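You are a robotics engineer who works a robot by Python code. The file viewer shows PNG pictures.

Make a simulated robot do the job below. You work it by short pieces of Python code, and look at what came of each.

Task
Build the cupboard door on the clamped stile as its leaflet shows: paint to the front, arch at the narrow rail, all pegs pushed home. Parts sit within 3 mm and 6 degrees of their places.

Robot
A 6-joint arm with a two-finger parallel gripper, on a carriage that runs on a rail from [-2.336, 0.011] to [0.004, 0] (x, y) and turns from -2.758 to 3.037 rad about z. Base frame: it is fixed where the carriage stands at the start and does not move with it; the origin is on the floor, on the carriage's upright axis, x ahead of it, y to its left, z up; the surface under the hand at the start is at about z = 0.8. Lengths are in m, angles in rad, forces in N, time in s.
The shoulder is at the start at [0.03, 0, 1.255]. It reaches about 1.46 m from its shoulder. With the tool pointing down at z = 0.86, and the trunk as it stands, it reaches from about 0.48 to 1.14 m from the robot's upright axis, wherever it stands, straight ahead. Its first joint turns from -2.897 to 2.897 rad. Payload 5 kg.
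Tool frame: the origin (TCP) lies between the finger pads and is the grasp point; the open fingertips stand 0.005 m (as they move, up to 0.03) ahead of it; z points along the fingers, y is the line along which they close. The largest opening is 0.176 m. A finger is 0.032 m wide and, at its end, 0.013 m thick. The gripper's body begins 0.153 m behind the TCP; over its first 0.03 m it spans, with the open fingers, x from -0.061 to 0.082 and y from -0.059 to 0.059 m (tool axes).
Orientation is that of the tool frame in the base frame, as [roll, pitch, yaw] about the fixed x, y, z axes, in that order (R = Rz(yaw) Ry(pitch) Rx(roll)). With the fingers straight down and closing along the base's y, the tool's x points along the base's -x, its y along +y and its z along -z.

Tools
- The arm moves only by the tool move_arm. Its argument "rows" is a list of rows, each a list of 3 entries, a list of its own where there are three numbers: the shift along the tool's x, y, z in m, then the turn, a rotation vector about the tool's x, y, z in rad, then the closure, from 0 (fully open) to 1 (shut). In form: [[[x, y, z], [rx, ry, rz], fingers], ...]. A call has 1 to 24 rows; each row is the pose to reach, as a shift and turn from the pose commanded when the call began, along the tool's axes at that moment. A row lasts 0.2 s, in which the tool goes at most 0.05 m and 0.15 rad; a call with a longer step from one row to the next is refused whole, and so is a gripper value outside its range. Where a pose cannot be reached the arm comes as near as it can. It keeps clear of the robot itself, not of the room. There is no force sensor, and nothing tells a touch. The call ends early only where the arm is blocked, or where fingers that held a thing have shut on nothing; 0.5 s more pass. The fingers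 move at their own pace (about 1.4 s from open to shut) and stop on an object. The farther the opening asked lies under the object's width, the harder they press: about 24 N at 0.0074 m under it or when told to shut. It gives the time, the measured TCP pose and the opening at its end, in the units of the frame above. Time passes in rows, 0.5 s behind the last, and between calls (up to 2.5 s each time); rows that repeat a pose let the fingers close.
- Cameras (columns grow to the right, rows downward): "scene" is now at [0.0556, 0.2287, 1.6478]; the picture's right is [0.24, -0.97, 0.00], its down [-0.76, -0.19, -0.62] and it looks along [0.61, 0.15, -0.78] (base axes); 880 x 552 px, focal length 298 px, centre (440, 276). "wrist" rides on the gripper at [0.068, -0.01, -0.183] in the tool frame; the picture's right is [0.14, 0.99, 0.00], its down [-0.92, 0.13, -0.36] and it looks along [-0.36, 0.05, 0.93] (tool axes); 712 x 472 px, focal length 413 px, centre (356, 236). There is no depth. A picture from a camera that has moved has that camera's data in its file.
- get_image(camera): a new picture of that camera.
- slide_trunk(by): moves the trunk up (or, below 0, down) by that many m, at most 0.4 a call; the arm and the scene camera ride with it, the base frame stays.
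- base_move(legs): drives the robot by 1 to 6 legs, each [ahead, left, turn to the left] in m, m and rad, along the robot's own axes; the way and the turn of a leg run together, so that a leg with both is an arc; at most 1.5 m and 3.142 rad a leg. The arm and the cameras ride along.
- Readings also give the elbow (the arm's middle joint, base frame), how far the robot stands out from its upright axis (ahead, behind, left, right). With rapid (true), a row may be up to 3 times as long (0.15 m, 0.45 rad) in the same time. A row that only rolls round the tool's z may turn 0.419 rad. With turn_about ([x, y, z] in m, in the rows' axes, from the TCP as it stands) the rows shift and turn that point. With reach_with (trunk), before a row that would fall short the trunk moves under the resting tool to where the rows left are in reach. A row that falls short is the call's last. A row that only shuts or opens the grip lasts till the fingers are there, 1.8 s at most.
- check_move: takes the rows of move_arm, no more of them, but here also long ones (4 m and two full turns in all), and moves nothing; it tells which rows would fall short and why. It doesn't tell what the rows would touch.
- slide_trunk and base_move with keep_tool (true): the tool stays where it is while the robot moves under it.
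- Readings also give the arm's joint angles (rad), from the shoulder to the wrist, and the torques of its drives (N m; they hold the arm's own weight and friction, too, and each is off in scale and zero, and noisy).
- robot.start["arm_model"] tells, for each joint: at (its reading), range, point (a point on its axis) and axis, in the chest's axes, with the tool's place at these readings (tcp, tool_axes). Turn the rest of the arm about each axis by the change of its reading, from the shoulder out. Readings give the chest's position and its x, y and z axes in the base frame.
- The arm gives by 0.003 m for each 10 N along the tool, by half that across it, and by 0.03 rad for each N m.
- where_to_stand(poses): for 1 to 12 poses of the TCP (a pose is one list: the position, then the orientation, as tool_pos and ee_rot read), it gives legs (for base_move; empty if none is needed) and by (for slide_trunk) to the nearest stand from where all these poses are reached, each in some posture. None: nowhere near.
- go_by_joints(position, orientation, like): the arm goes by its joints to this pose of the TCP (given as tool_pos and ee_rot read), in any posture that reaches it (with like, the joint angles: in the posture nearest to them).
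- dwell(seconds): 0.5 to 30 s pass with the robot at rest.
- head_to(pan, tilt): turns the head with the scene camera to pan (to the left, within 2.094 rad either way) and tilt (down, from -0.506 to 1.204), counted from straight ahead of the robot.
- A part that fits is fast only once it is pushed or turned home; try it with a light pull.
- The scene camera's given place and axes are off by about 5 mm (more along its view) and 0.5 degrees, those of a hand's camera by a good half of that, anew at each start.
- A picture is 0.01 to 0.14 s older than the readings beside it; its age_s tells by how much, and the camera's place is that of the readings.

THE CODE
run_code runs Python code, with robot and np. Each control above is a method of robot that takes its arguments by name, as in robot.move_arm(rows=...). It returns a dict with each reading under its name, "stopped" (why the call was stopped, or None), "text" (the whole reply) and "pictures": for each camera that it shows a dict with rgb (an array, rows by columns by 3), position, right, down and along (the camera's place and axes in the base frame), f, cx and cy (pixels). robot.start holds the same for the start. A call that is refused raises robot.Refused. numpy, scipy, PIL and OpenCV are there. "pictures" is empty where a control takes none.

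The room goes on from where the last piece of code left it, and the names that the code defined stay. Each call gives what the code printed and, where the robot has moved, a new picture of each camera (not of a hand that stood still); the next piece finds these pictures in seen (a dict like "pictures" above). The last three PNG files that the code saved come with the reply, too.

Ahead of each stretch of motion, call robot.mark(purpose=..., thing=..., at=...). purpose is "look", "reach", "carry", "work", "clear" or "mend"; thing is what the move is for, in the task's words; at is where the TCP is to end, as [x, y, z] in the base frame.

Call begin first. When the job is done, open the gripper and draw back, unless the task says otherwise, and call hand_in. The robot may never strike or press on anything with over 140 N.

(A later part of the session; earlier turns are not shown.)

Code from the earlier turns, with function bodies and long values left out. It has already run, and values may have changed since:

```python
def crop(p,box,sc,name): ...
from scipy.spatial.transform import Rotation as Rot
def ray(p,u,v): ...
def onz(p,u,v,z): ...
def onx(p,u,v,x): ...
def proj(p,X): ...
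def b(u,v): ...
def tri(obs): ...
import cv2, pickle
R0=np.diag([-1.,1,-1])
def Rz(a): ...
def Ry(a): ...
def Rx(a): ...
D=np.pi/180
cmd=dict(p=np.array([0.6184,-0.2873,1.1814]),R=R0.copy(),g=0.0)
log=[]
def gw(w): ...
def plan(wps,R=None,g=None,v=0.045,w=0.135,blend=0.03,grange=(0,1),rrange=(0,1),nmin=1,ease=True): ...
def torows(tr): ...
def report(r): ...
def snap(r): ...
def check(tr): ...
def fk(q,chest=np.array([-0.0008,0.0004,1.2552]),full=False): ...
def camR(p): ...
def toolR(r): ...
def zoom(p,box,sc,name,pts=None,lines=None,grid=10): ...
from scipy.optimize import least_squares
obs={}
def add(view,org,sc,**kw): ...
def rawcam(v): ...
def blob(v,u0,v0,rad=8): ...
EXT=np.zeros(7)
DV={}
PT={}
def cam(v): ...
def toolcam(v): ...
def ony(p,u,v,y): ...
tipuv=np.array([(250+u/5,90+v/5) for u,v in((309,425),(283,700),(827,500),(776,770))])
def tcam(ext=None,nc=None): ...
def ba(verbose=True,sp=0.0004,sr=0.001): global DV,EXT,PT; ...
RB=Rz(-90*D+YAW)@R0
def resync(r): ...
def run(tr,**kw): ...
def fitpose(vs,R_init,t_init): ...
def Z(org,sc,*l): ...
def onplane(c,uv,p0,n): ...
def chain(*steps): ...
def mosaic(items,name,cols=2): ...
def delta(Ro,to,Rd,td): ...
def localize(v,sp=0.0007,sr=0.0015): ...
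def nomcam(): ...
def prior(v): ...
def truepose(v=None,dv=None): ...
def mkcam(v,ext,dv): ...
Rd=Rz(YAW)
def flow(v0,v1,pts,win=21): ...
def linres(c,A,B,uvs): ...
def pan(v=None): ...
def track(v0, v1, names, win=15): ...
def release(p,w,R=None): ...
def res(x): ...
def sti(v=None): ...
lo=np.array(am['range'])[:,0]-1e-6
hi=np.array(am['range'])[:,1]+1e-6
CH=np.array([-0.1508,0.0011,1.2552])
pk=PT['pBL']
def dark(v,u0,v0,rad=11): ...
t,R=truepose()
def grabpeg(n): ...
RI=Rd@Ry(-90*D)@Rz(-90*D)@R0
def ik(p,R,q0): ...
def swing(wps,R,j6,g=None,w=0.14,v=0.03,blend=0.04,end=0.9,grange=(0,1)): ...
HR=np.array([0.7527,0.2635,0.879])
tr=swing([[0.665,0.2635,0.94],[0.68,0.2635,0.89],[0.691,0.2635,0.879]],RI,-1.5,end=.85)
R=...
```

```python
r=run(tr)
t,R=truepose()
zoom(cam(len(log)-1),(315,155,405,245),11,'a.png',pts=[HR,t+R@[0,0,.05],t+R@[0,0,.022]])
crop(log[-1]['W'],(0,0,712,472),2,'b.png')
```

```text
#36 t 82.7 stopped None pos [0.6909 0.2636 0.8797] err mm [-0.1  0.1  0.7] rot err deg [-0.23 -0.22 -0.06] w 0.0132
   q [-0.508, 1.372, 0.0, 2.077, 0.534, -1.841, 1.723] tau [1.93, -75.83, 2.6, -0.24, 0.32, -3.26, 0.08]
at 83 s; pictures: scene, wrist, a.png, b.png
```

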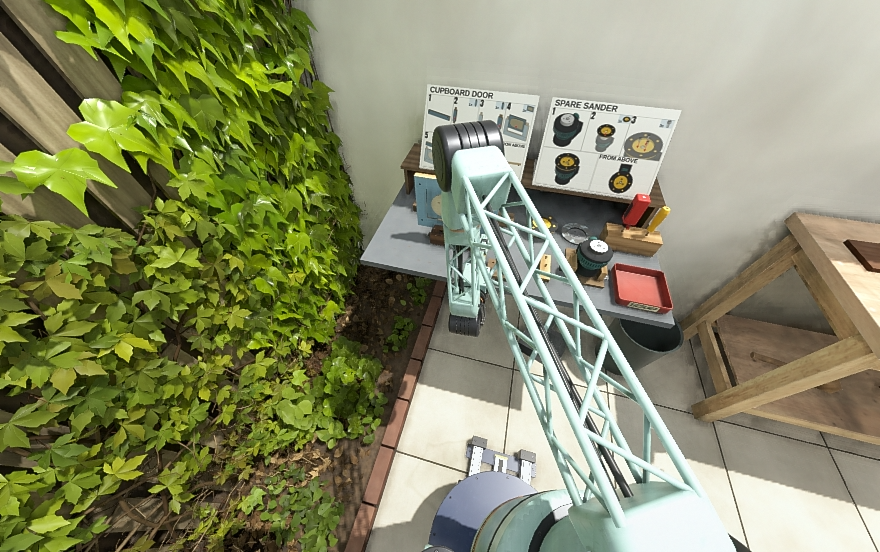

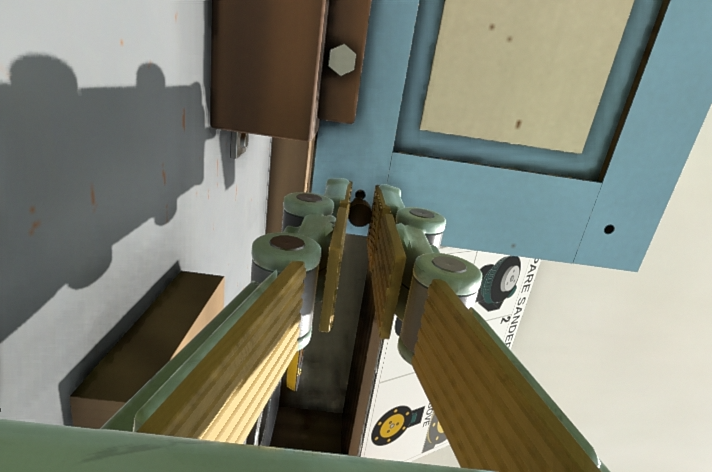

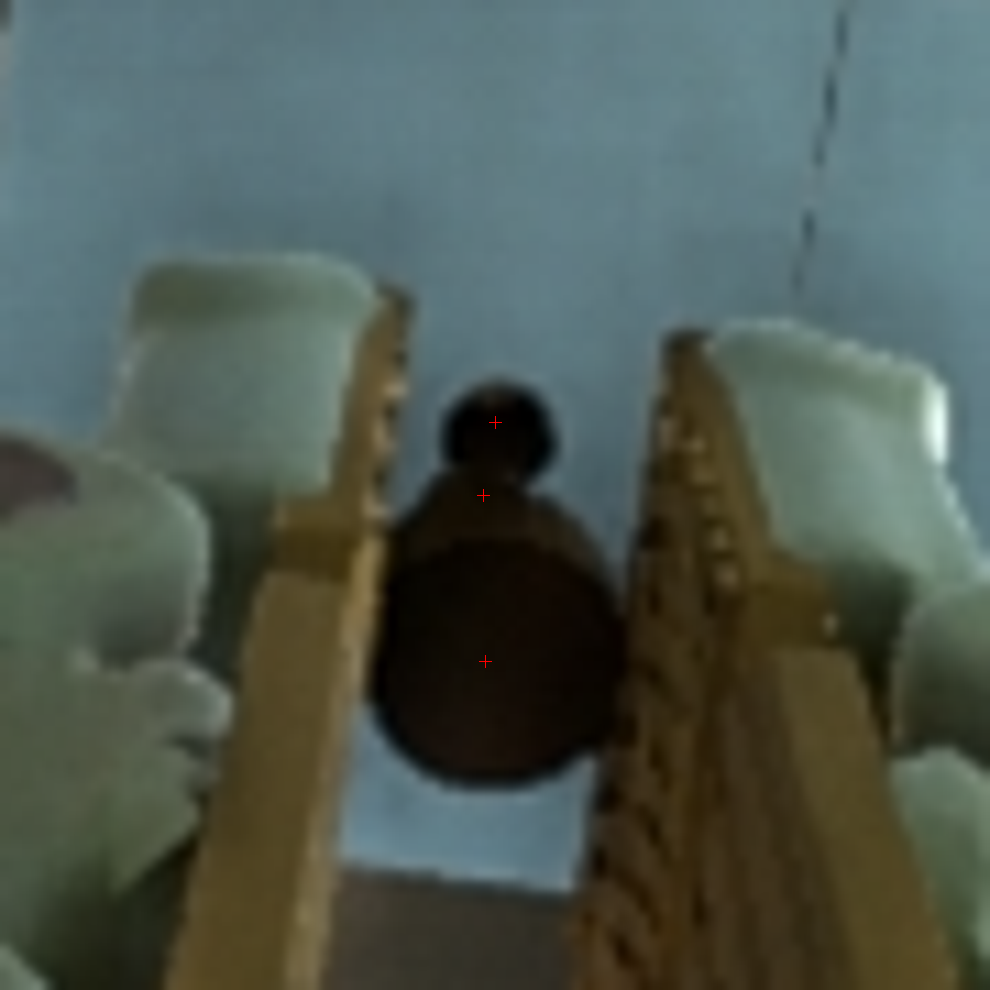

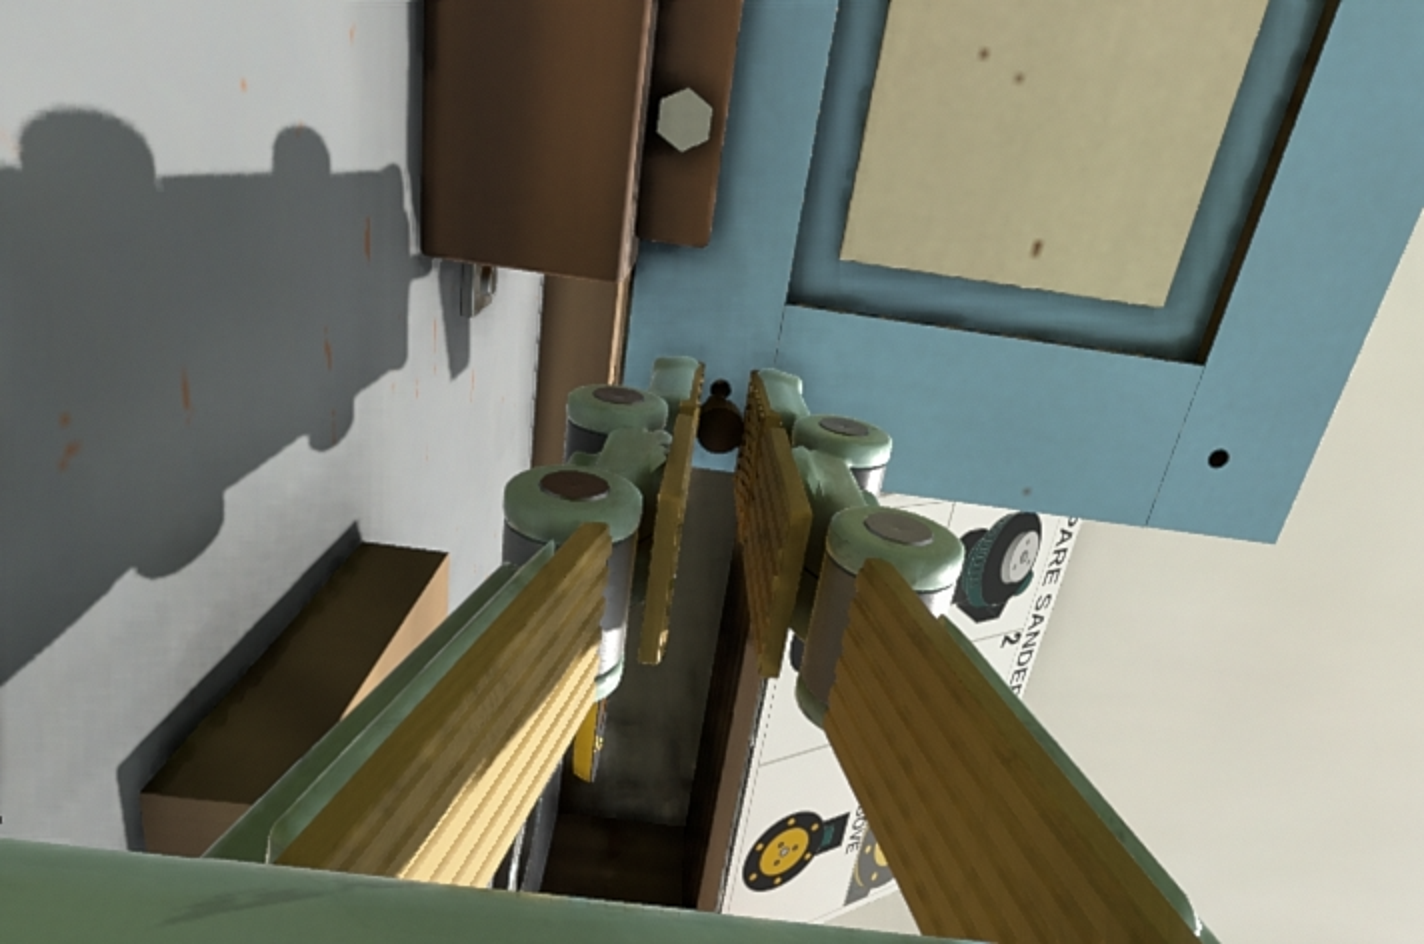

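```python
tc=tcam()
def intool(v,X):
    t,R=truepose(v);return R.T@(X-t)
print('head35',onz(tc,359.7,215.5,.0215),'head36',onz(tc,315+501/11,155+665/11,.0215))
print('block hole',intool(35,onz(cam(35),357.7,192.3,.8192)))
print('door hole',intool(36,onx(cam(36),315+498/11,155+435/11,.7527)))
for uv in((609.3,229.3),(393.3,152.3),(602,182.5),(638.5,271.7)): print(onx(cam(36),*uv,.7527))
def bright(v,box=(335,175,385,235),sc=12,n=1):
    a=log[v]['W']['rgb'].astype(float)
    return dict(rgb=(255*np.clip(a/150,0,1)**.55).astype(np.uint8))
mosaic([(bright(35),(335,175,385,235),14),(bright(36),(335,175,385,235),14)],'a.png')
```

```text
head35 [0.     0.0003 0.0215] head36 [0.0001 0.0007 0.0215]
block hole [-0.0002 -0.0008  0.0673]
door hole [-0.0001  0.0008  0.0627]
[0.7527 0.2631 1.0391]
[0.7527 0.2912 0.8948]
[0.7527 0.2916 1.0236]
[0.7527 0.2372 1.0693]
at 83 s; pictures: a.png
```

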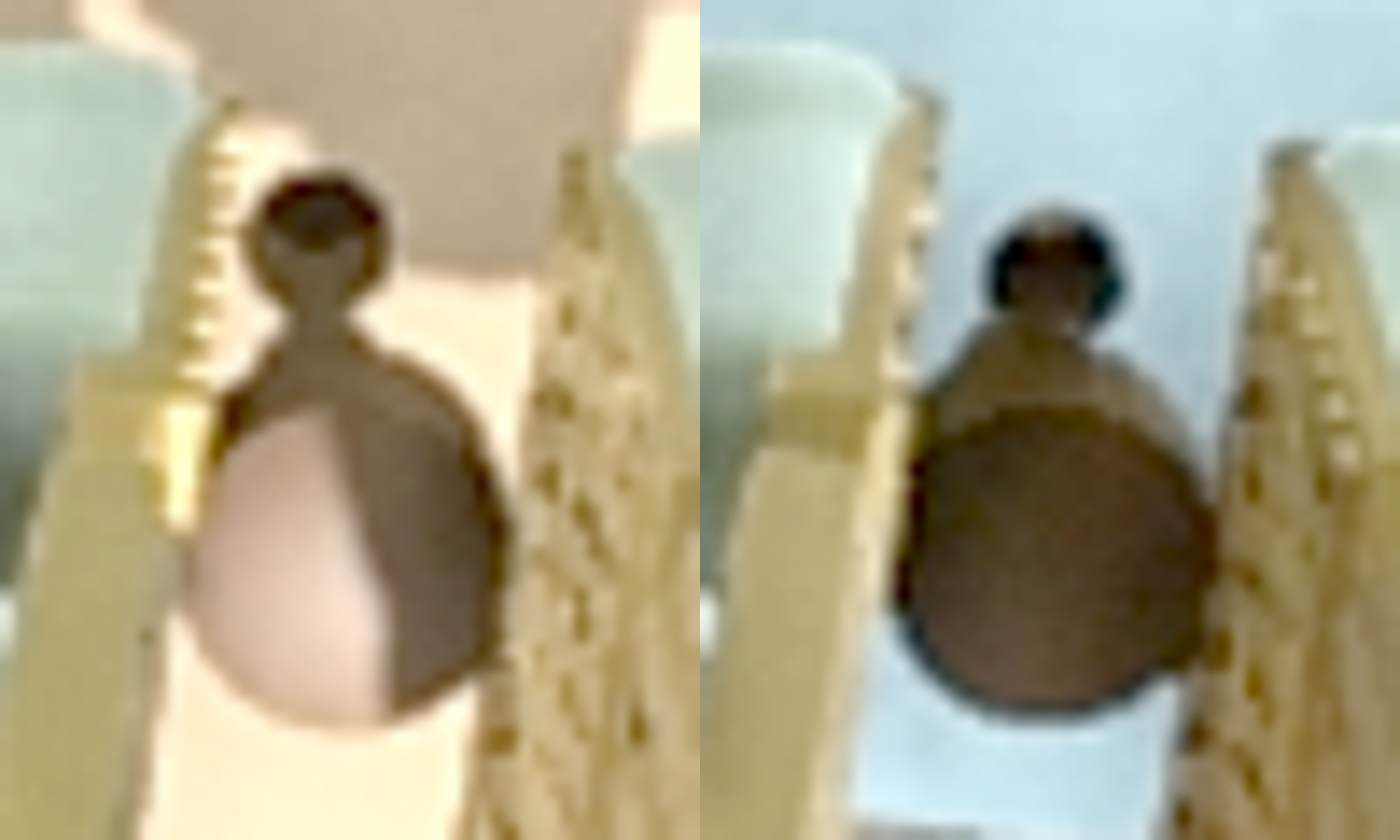

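```python
ax=Rd[:,0]
p0=cmd['p']+[0,-0.0001,0.0006]
robot.mark(purpose='work',thing='peg',at=(p0+ax*.0322).tolist())
r=run([(p0+ax*d,RI,1.) for d in(.005,.010,.0135,.017)])
v=len(log)-1
mosaic([(bright(v-1),(335,175,385,235),14),(bright(v),(335,175,385,235),14)],'a.png')
print(truepose()[0])
```

```text
#37 t 83.8 stopped None pos [0.7089 0.2634 0.8811] err mm [0.9 0.1 1.5] rot err deg [-0.17  0.01  0.05] w 0.0132
   q [-0.49, 1.363, 0.0, 2.053, 0.511, -1.812, 1.702] tau [1.38, -73.91, 2.97, -1.3, 0.15, -2.74, 0.12]
[0.7081 0.2642 0.8799]
at 84 s; pictures: scene, wrist, a.png
```

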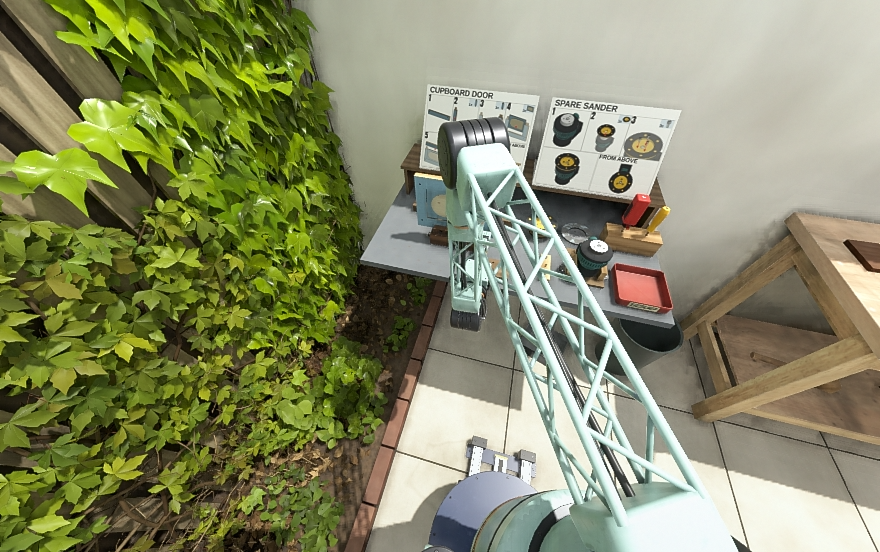

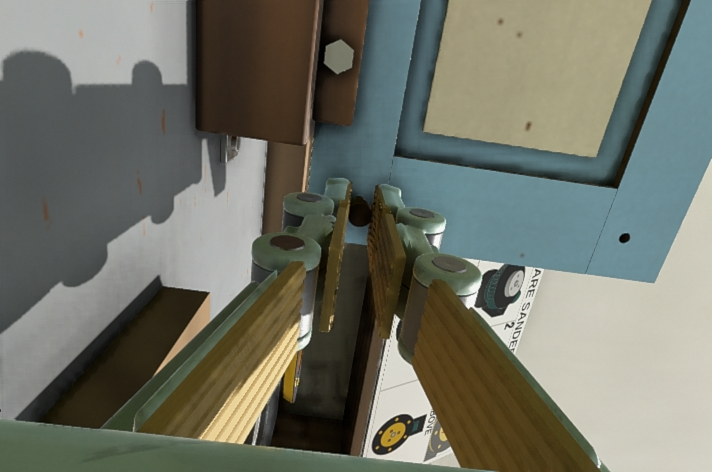

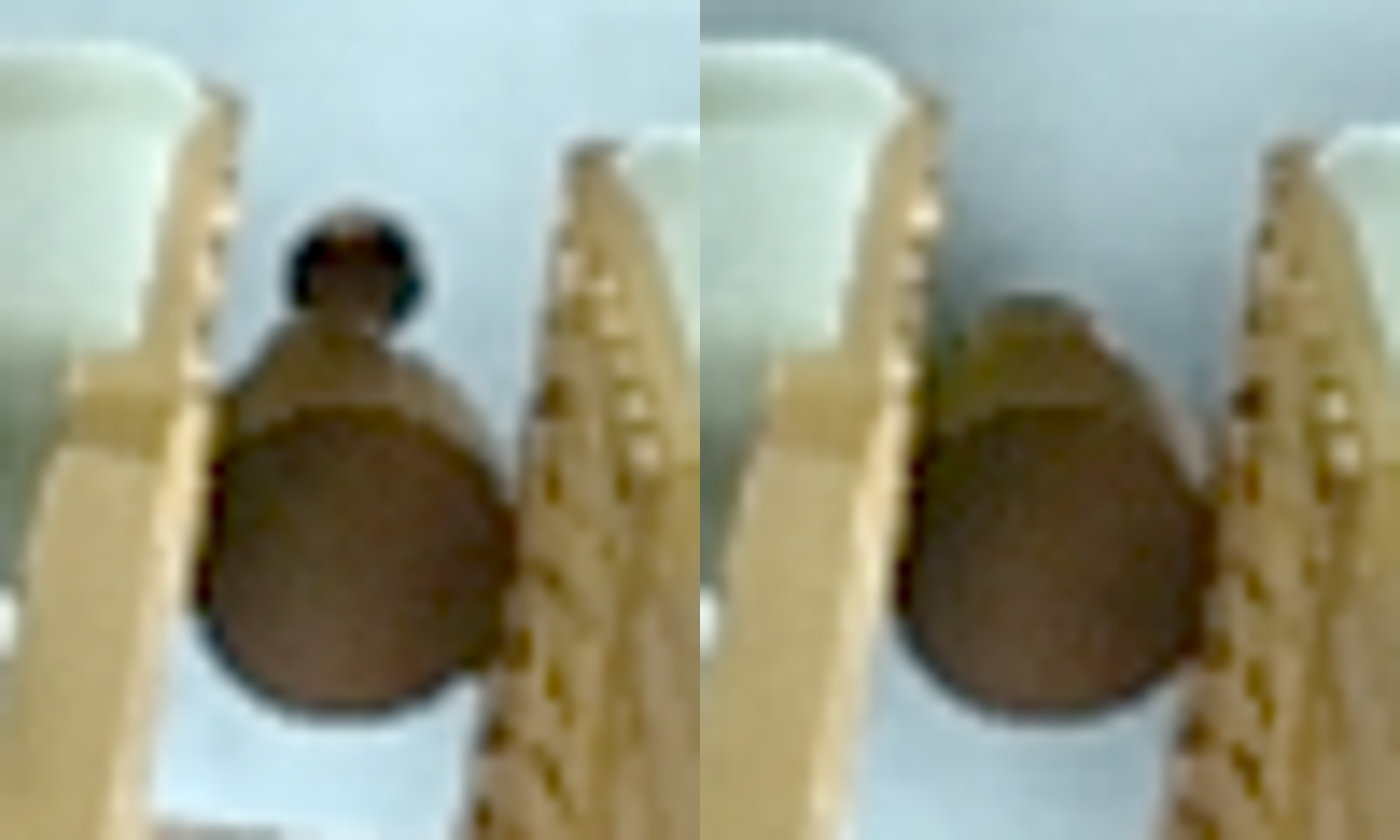

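```python
r=run([(p0+ax*d,RI,1.) for d in(.021,.025,.029,.033,.036,.039)])
v=len(log)-1
mosaic([(bright(v-1),(335,175,385,235),14),(bright(v),(335,175,385,235),14)],'a.png')
print(truepose()[0])
def force(v,v0):
    q=np.array(log[v]['r']['joint angles']);J=np.zeros((3,7))
    for i in range(7):
        e=np.zeros(7);e[i]=1e-5;J[:,i]=(fk(q+e,CH)[0]-fk(q,CH)[0])/1e-5
    dt=np.array(log[v]['r']['joint torques'])-log[v0]['r']['joint torques'];w=1/np.array([1,2,9,1,.3,.3,9])
    return np.linalg.lstsq(J.T*w[:,None],dt*w,rcond=None)[0].round(1)
print('force',force(v,v-1))
```

```text
#38 t 85.4 stopped None pos [0.7258 0.264  0.8799] err mm [-4.2  0.8  0.3] rot err deg [-0.29  0.01  0.05] w 0.0127
   q [-0.476, 1.36, 0.0, 2.021, 0.492, -1.782, 1.681] tau [6.04, -78.38, 1.91, -7.51, -0.26, -2.87, 0.12]
[0.7243 0.2638 0.8798]
force [15.7  0.5  0. ]
at 85 s; pictures: scene, wrist, a.png
```

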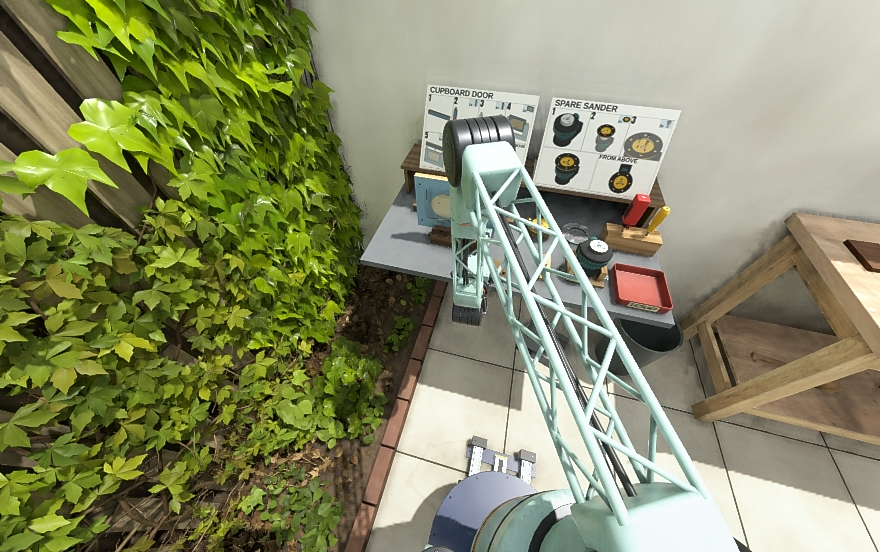

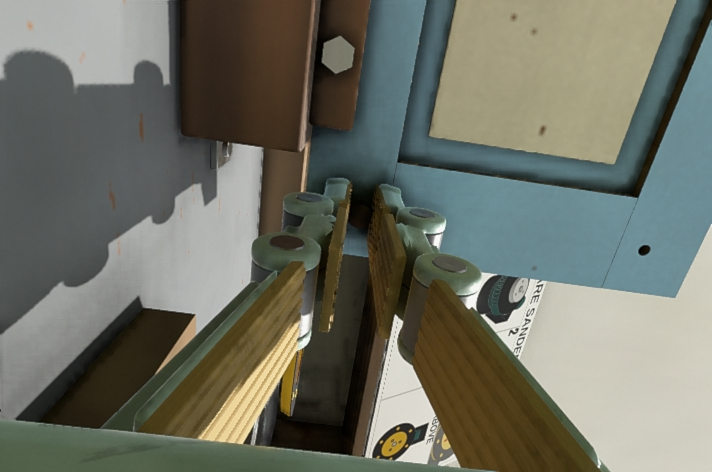

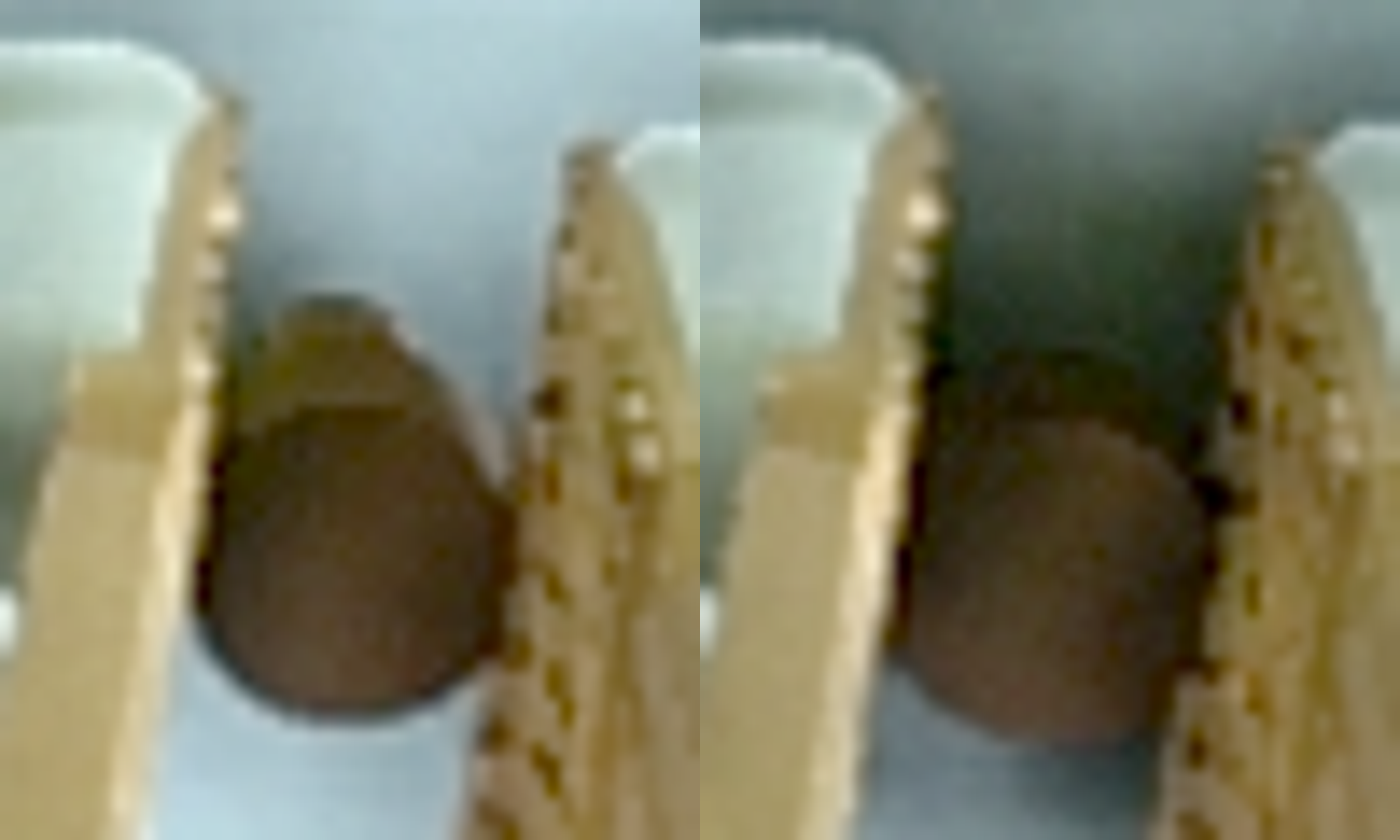

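```python
r=run([(p0+ax*d,RI,1.) for d in(.034,.0305)])
v=len(log)-1
mosaic([(bright(v-1),(335,175,385,235),14),(bright(v),(335,175,385,235),14)],'a.png')
print(truepose()[0],'force',force(v,37))
def spot(v,u0,v0,rad=8): return np.array(dark(v,u0,v0,rad))
for vv,u in((36,(609,229)),(37,(624,238)),(38,(644,250)),(39,(642,249))):
    uv=spot(vv,*u,11);print(vv,uv,ony(tc,*uv,0.1608))
```

```text
#39 t 86.1 stopped None pos [0.7226 0.2629 0.88  ] err mm [ 1.1 -0.4  0.4] rot err deg [-0.29  0.07  0.05] w 0.0127
   q [-0.48, 1.36, 0.0, 2.03, 0.497, -1.787, 1.684] tau [1.55, -75.14, 2.64, -1.68, -0.03, -3.15, 0.17]
[0.7218 0.2639 0.8789] force [0.6 0.4 1.1]
36 [609.243  229.4309] [-0.0004  0.1608  0.0633]
37 [624.6205 238.1355] [-0.      0.1608  0.0473]
38 [644.2761 250.2549] [-0.0001  0.1608  0.029 ]
39 [640.7679 247.9777] [-0.      0.1608  0.0321]
at 86 s; pictures: scene, wrist, a.png
```

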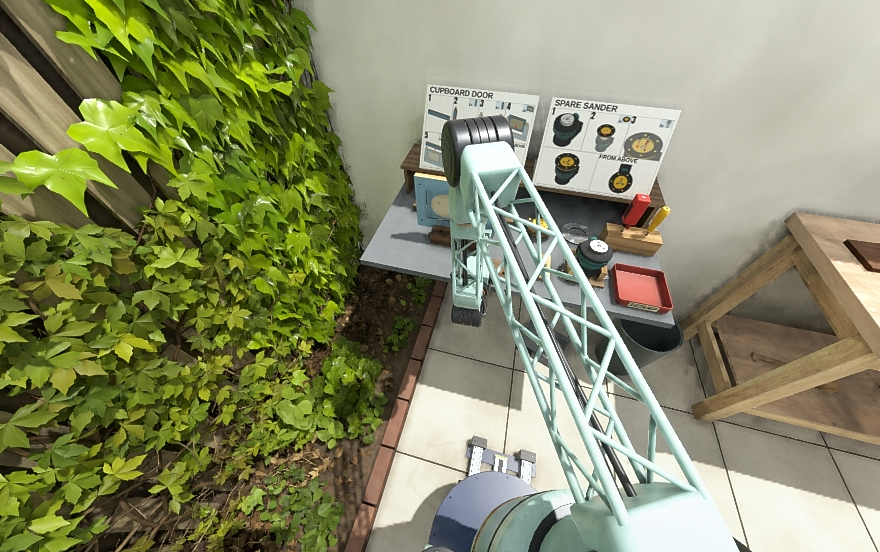

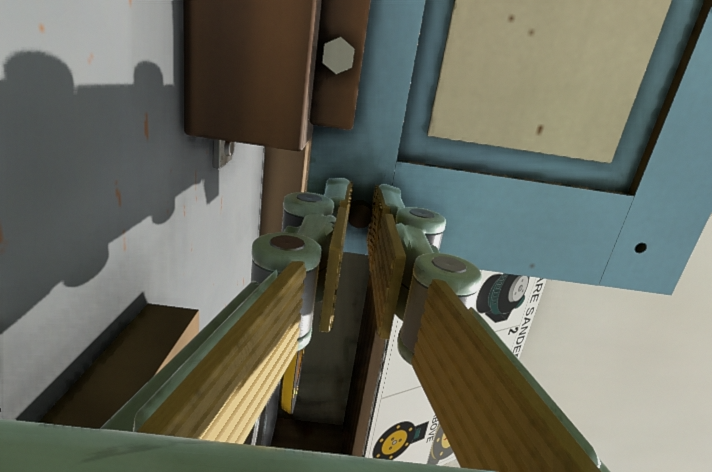

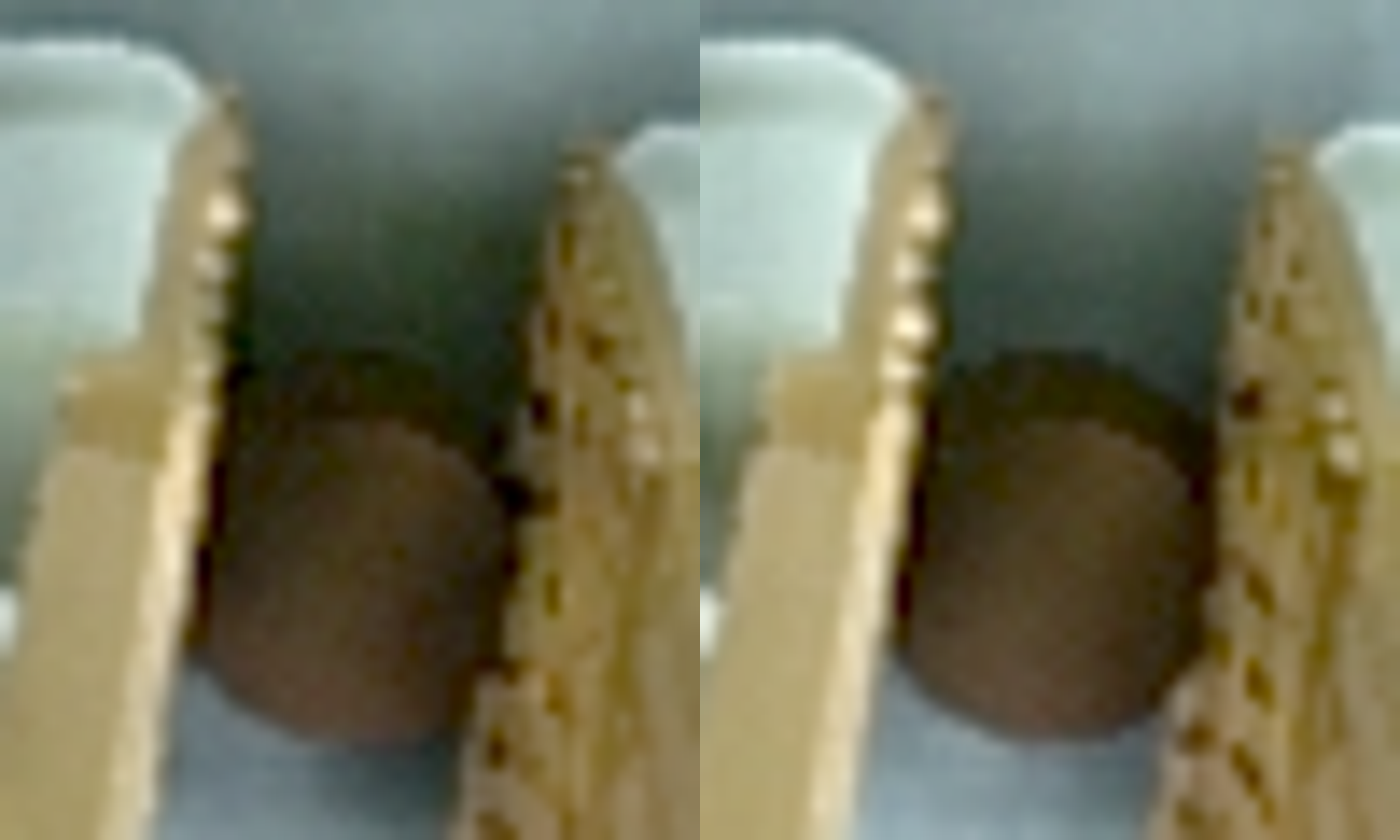

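```python
robot.mark(purpose='work',thing='peg',at=(p0+ax*.0253).tolist())
go=gw(0.02)
r=run([(p0+ax*.0345,RI,1.),(p0+ax*.0345,RI,go),(p0+ax*.027,RI,go),(p0+ax*.020,RI,go)])
r=run([(p0+ax*.020,RI,1.),(p0+ax*.024,RI,1.),(p0+ax*.027,RI,1.)]);v1=len(log)-1
r=run([(p0+ax*d,RI,1.) for d in(.030,.033,.036)]);v2=len(log)-1
for vv in(v1-1,v1,v2):
    uv=spot(vv,*proj(cam(vv),np.array([.7527,.2631,1.0391]))[0],11);print(vv,uv,ony(tc,*uv,0.1608),truepose(vv)[0],force(vv,37))
mosaic([(bright(vv),(335,165,385,235),9) for vv in(v1-1,v1,v2)],'a.png',cols=3)
```

```text
#40 t 87.9 stopped None pos [0.7122 0.2625 0.8805] err mm [ 1.2 -0.8  0.9] rot err deg [-0.17  0.07  0.05] w 0.0197
   q [-0.489, 1.361, 0.0, 2.049, 0.506, -1.805, 1.696] tau [1.35, -75.54, 2.57, -1.21, 0.25, -3.24, 0.1]
#41 t 89.1 stopped None pos [0.7176 0.2632 0.8805] err mm [-0.4 -0.1  0.9] rot err deg [-0.29  0.01  0.05] w 0.0
   q [-0.483, 1.36, 0.0, 2.039, 0.501, -1.798, 1.691] tau [3.89, -77.43, 3.71, -3.24, 0.51, -3.0, 0.09]
#42 t 89.9 stopped None pos [0.7181 0.2632 0.8805] err mm [-8.9 -0.   0.9] rot err deg [ 0.06  0.01 -0.18] w 0.0
   q [-0.483, 1.361, 0.0, 2.037, 0.503, -1.794, 1.695] tau [6.82, -84.47, 2.5, -12.29, -0.55, -2.48, 0.22]
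40 [627.4603 240.3747] [-0.0003  0.1608  0.0443] [0.7104 0.2634 0.8796] [-0.7 -0.1  1.6]
41 [632.3156 243.6496] [-0.0004  0.1608  0.0396] [0.7165 0.2633 0.8804] [ 5.4 -1.1  1. ]
42 [633.5144 242.8246] [0.0004 0.1608 0.039 ] [0.7171 0.2634 0.8804] [26.9  1.9 -0.8]
at 90 s; pictures: scene, wrist, a.png
```

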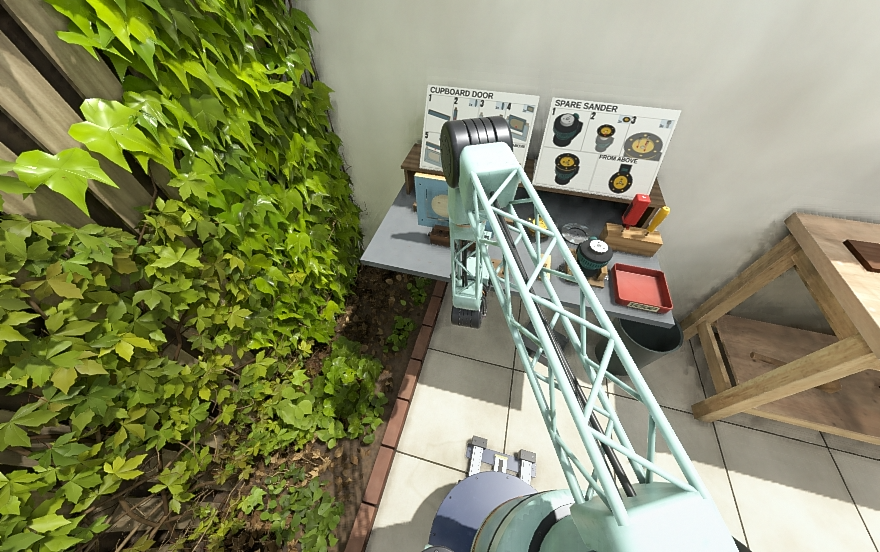

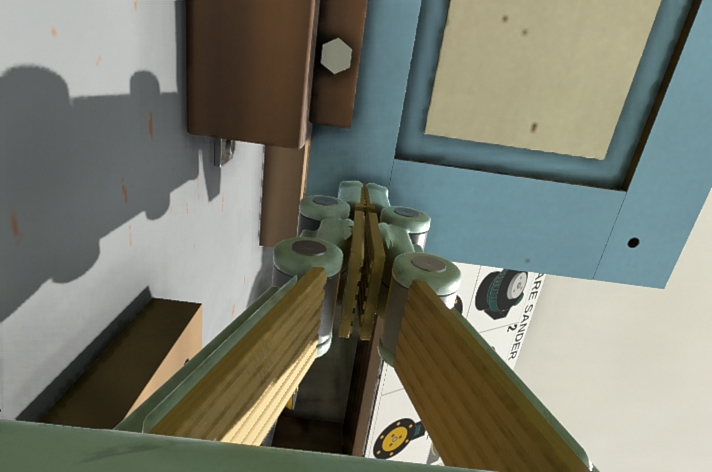

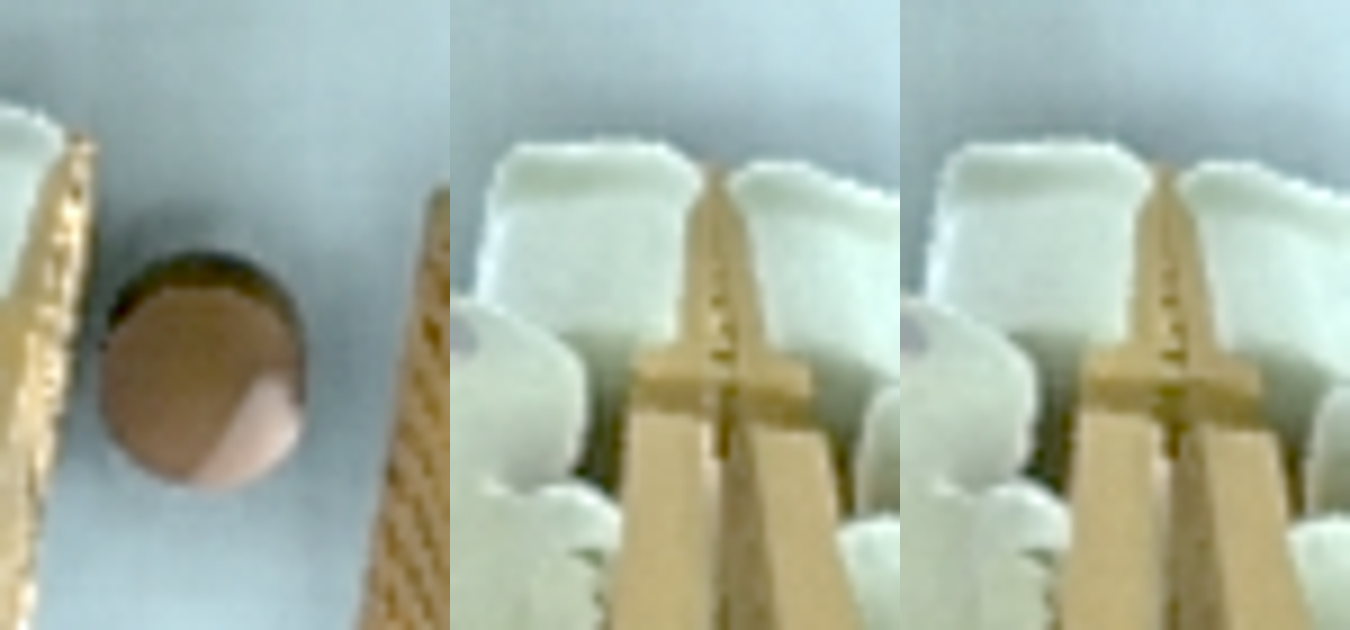

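```python
p0=p0+[0,0,-0.0004]
r=run([(p0+ax*.028,RI,1.),(p0+ax*.022,RI,1.),(p0+ax*.022,RI,go),(p0+ax*.028,RI,go),(p0+ax*.0318,RI,go),(p0+ax*.0318,RI,1.)]);v1=len(log)-1
r=run([(p0+ax*.0288,RI,1.)]);v2=len(log)-1
for vv in(v1,v2):
    uv=spot(vv,*proj(cam(vv),np.array([.7527,.2631,1.0391]))[0],11);print(vv,uv,ony(tc,*uv,0.1608),truepose(vv)[0],force(vv,37))
mosaic([(bright(vv),(335,175,385,235),14) for vv in(v1,v2)],'a.png')
```

```text
#43 t 92.3 stopped None pos [0.7232 0.2633 0.8803] err mm [0.4 0.  1.1] rot err deg [ 0.17 -0.1  -0.18] w 0.013
   q [-0.48, 1.361, 0.0, 2.026, 0.499, -1.789, 1.691] tau [1.7, -75.29, 3.78, -1.73, 0.1, -3.21, 0.13]
#44 t 93.0 stopped None pos [0.7192 0.2633 0.8793] err mm [-0.6  0.   0.1] rot err deg [ 0.17 -0.1  -0.18] w 0.013
   q [-0.483, 1.361, 0.0, 2.032, 0.501, -1.792, 1.695] tau [1.56, -75.19, 2.67, -2.46, 0.3, -3.27, 0.0]
43 [640.9426 246.0325] [0.001  0.1608 0.0326] [0.7216 0.2639 0.8794] [0.6 0.1 1.4]
44 [637.5989 244.9751] [0.0005 0.1608 0.0353] [0.7184 0.2637 0.8788] [ 1.4 -0.1  1.6]
at 93 s; pictures: scene, wrist, a.png
```

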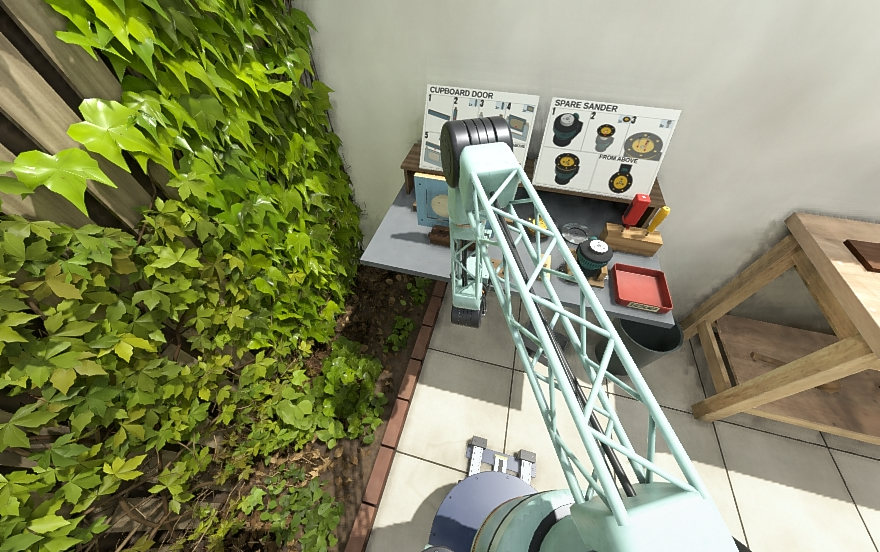

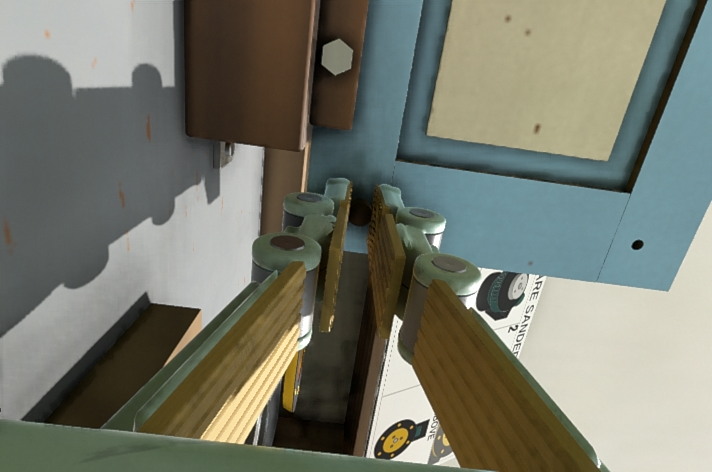

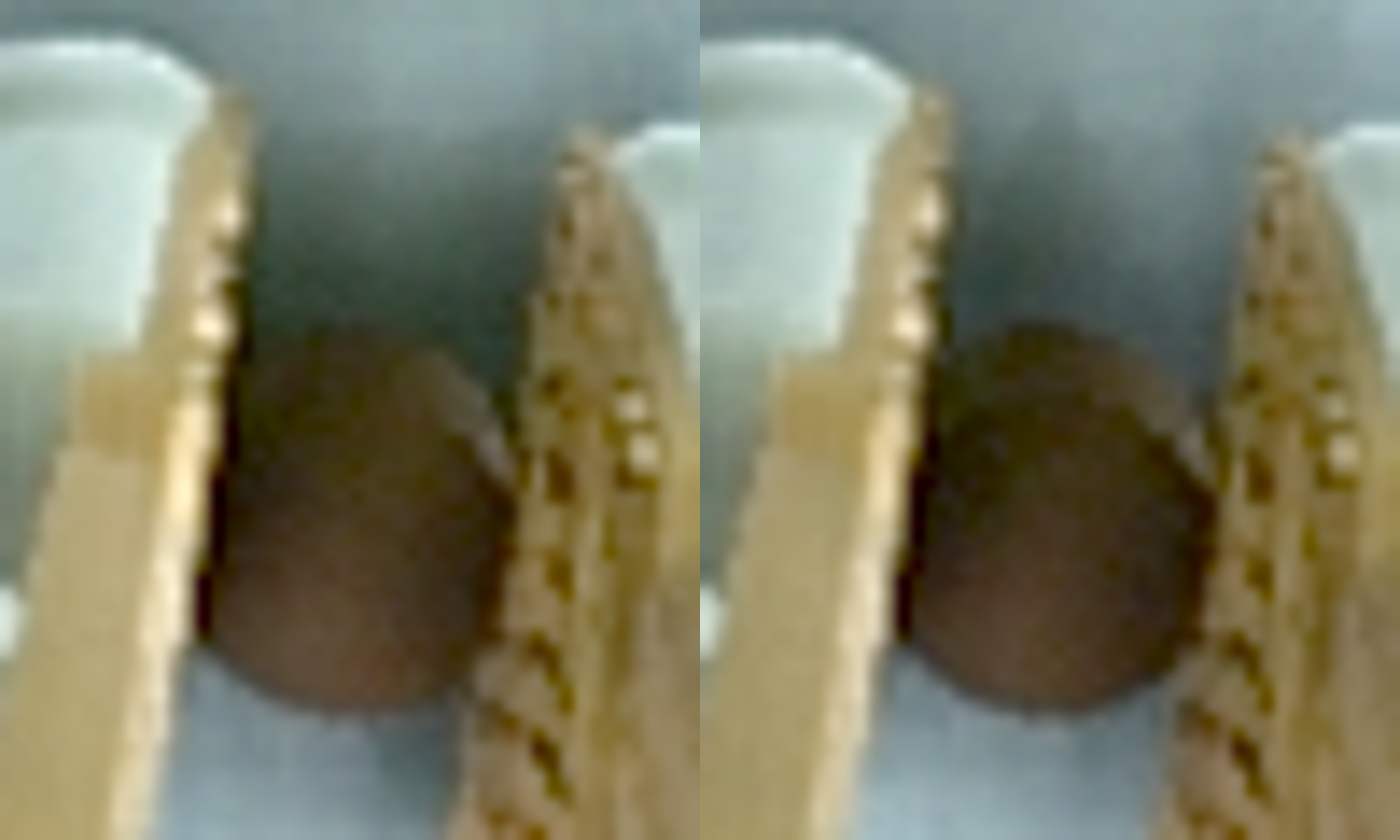

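```python
H0=.0318
def meas(vv,ref=37,X=np.array([.7527,.2631,1.0391]),yy=0.1608):
    uv=spot(vv,*proj(cam(vv),X)[0],11);print('   meas',vv,'cmd',round(float((log[vv]['p']-p0)@ax),4),uv,ony(tc,*uv,yy),truepose(vv)[0],force(vv,ref))
r=run([(p0+ax*d,RI,1.) for d in(.022,.014,.006,.002)]);va=len(log)-1;meas(va)
mosaic([(bright(vv),(335,175,385,235),14) for vv in(36,va)],'a.png')
```

```text
#45 t 94.3 stopped None pos [0.6926 0.2632 0.8798] err mm [-0.4 -0.2  0.6] rot err deg [ 0.17 -0.1  -0.18] w 0.013
   q [-0.504, 1.37, 0.0, 2.075, 0.531, -1.836, 1.726] tau [2.32, -74.47, 1.84, -0.8, 0.38, -3.17, 0.01]
   meas 45 cmd 0.002 [612.2376 228.3887] [0.0012 0.1608 0.061 ] [0.6918 0.2629 0.8782] [-0.8 -0.9  1.3]
at 94 s; pictures: scene, wrist, a.png
```

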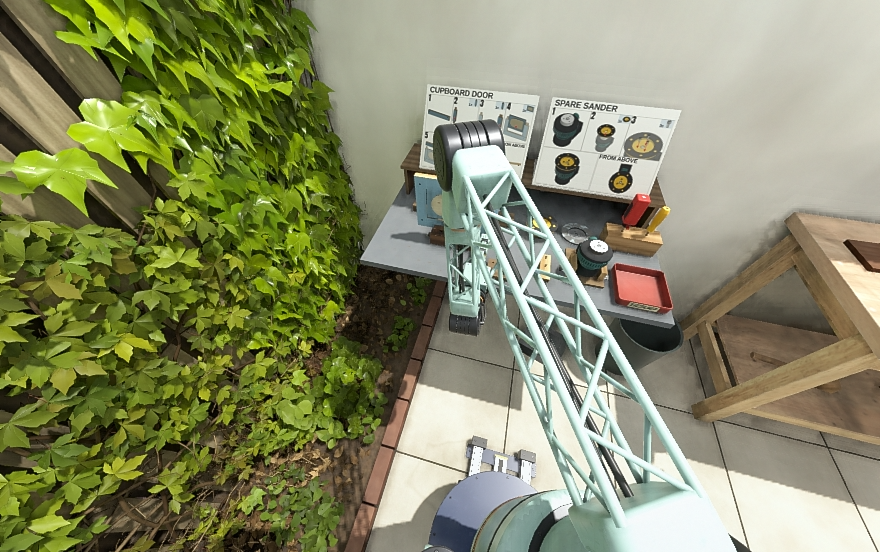

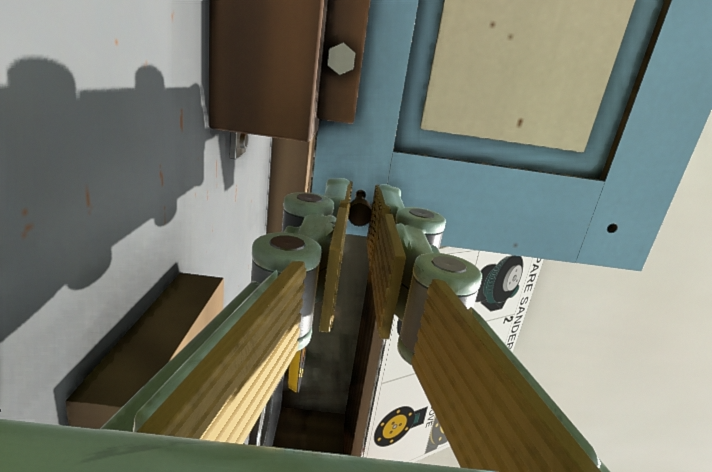

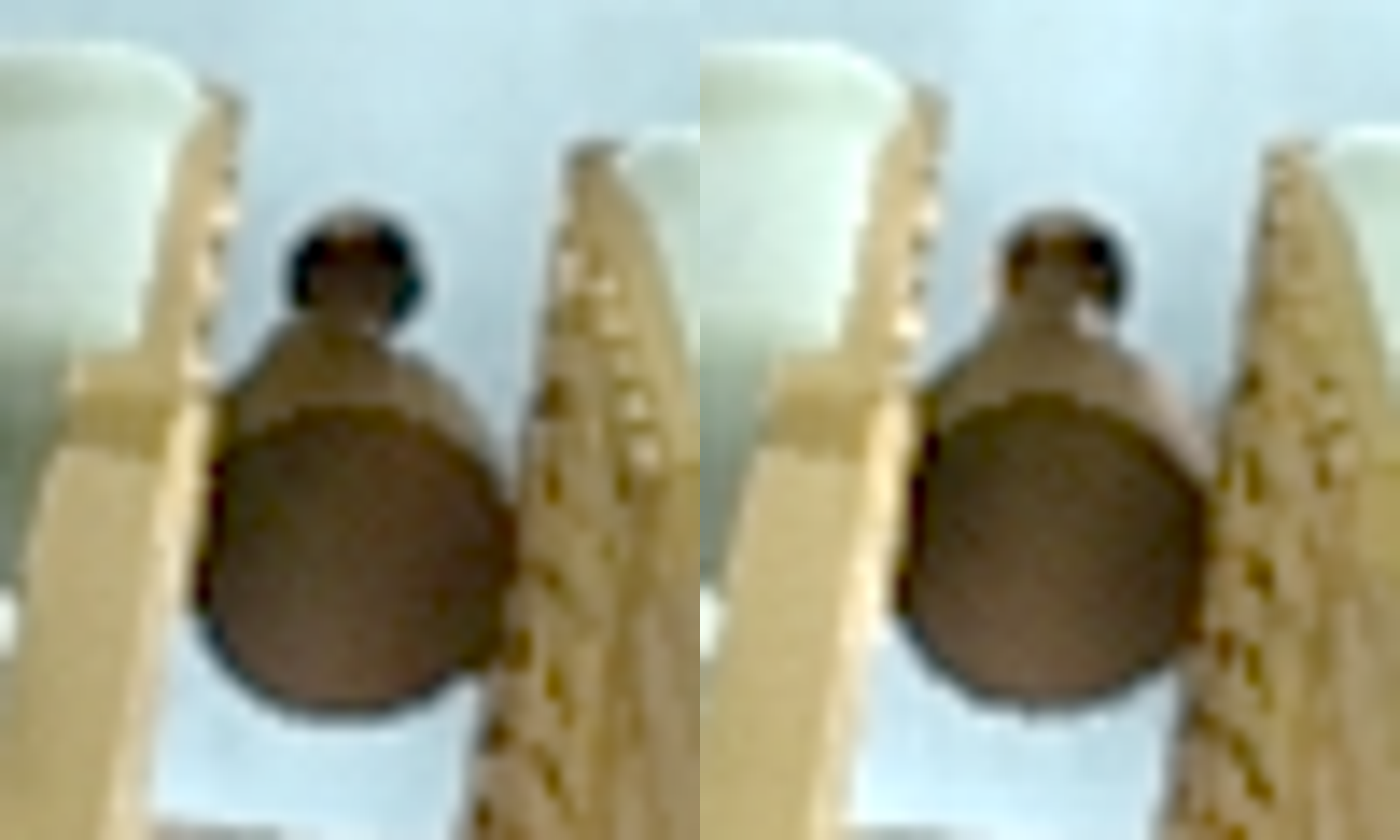

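```python
def relpose(v0,v1,feats):
    c0=cam(v0);uv=np.float32([f[:2] for f in feats]);X=np.array([onx(c0,*f) for f in feats])
    a=cv2.cvtColor(log[v0]['W']['rgb'],cv2.COLOR_RGB2GRAY);b_=cv2.cvtColor(log[v1]['W']['rgb'],cv2.COLOR_RGB2GRAY)
    b_=np.clip(b_*(a.mean()/b_.mean()),0,255).astype(np.uint8)
    o,st,er=cv2.calcOpticalFlowPyrLK(a,b_,(uv-.5).reshape(-1,1,2),None,winSize=(21,21),maxLevel=1);o=o.reshape(-1,2)+.5
    d0=DV.get(v0,np.zeros(6))
    sol=least_squares(lambda d:np.r_[d[3:]/.003,((proj(mkcam(v0,EXT,d0+d),X)-o)/.1).ravel()],np.zeros(6),x_scale=.001,loss='soft_l1')
    t,R=truepose(v0,d0+sol.x);t0,R0_=truepose(v0)
    return ((t+R@[0,0,.03]-t0-R0_@[0,0,.03])*1e3).round(2),round(float(np.abs(sol.fun[3:]).mean()*.1),2)
F43=[(337,57,.72),(508,19,.7565),(528,33,.7565),(537,128,.7565),(427,136,.7565),(608,160,.7565),(398,161,.7527),(632,192,.7527),(641,246,.7527),(672,292,.7527),(184,137,.713),(304,150,.713),(352,129,.729)]
r=run([(p0+ax*d,RI,1.) for d in(.007,.012,.017,.022,.027,.030,.033,.0353)]);vb=len(log)-1;meas(vb);print(relpose(43,vb,F43))
r=run([(p0+ax*d,RI,1.) for d in(.033,.0308)]);vc=len(log)-1;meas(vc);print(relpose(43,vc,F43))
print([ (vv,relpose(43,vv,F43)) for vv in(38,39,41,42,44)])
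mosaic([(bright(vv),(335,175,385,235),9) for vv in(va,vb,vc)],'a.png',cols=3)
```

```text
#46 t 96.0 stopped None pos [0.7231 0.2629 0.8802] err mm [-3.2 -0.3  1. ] rot err deg [ 0.23  0.01 -0.06] w 0.013
   q [-0.478, 1.361, 0.0, 2.025, 0.496, -1.787, 1.689] tau [2.38, -77.6, 2.91, -5.49, 0.37, -2.82, 0.17]
   meas 46 cmd 0.0353 [641.7021 247.4371] [0.0005 0.1608 0.0316] [0.7222 0.2638 0.8791] [8.3 0.2 0.5]
(array([ 0.64,  0.43, -0.23]), 0.13)
#47 t 96.7 stopped None pos [0.721  0.2624 0.8806] err mm [-0.8 -0.9  1.4] rot err deg [ 0.23 -0.1  -0.06] w 0.013
   q [-0.48, 1.361, 0.0, 2.028, 0.499, -1.789, 1.691] tau [1.91, -75.15, 2.77, -1.98, 0.02, -3.34, 0.15]
   meas 47 cmd 0.0308 [641.0679 246.0027] [0.0011 0.1608 0.0325] [0.7205 0.2634 0.8791] [1.1 0.2 1.6]
(array([-0.04,  0.02, -0.22]), 0.12)
[(38, (array([ 3.34,  0.02, -0.02]), 0.17)), (39, (array([ 0.32,  0.05, -0.12]), 0.23)), (41, (array([-5.17, -0.06,  0.66]), 0.76)), (42, (array([-5.07,  0.02,  0.62]), 0.68)), (44, (array([-2.57,  0.46,  0.04]), 0.22))]
at 97 s; pictures: scene, wrist, a.png
```

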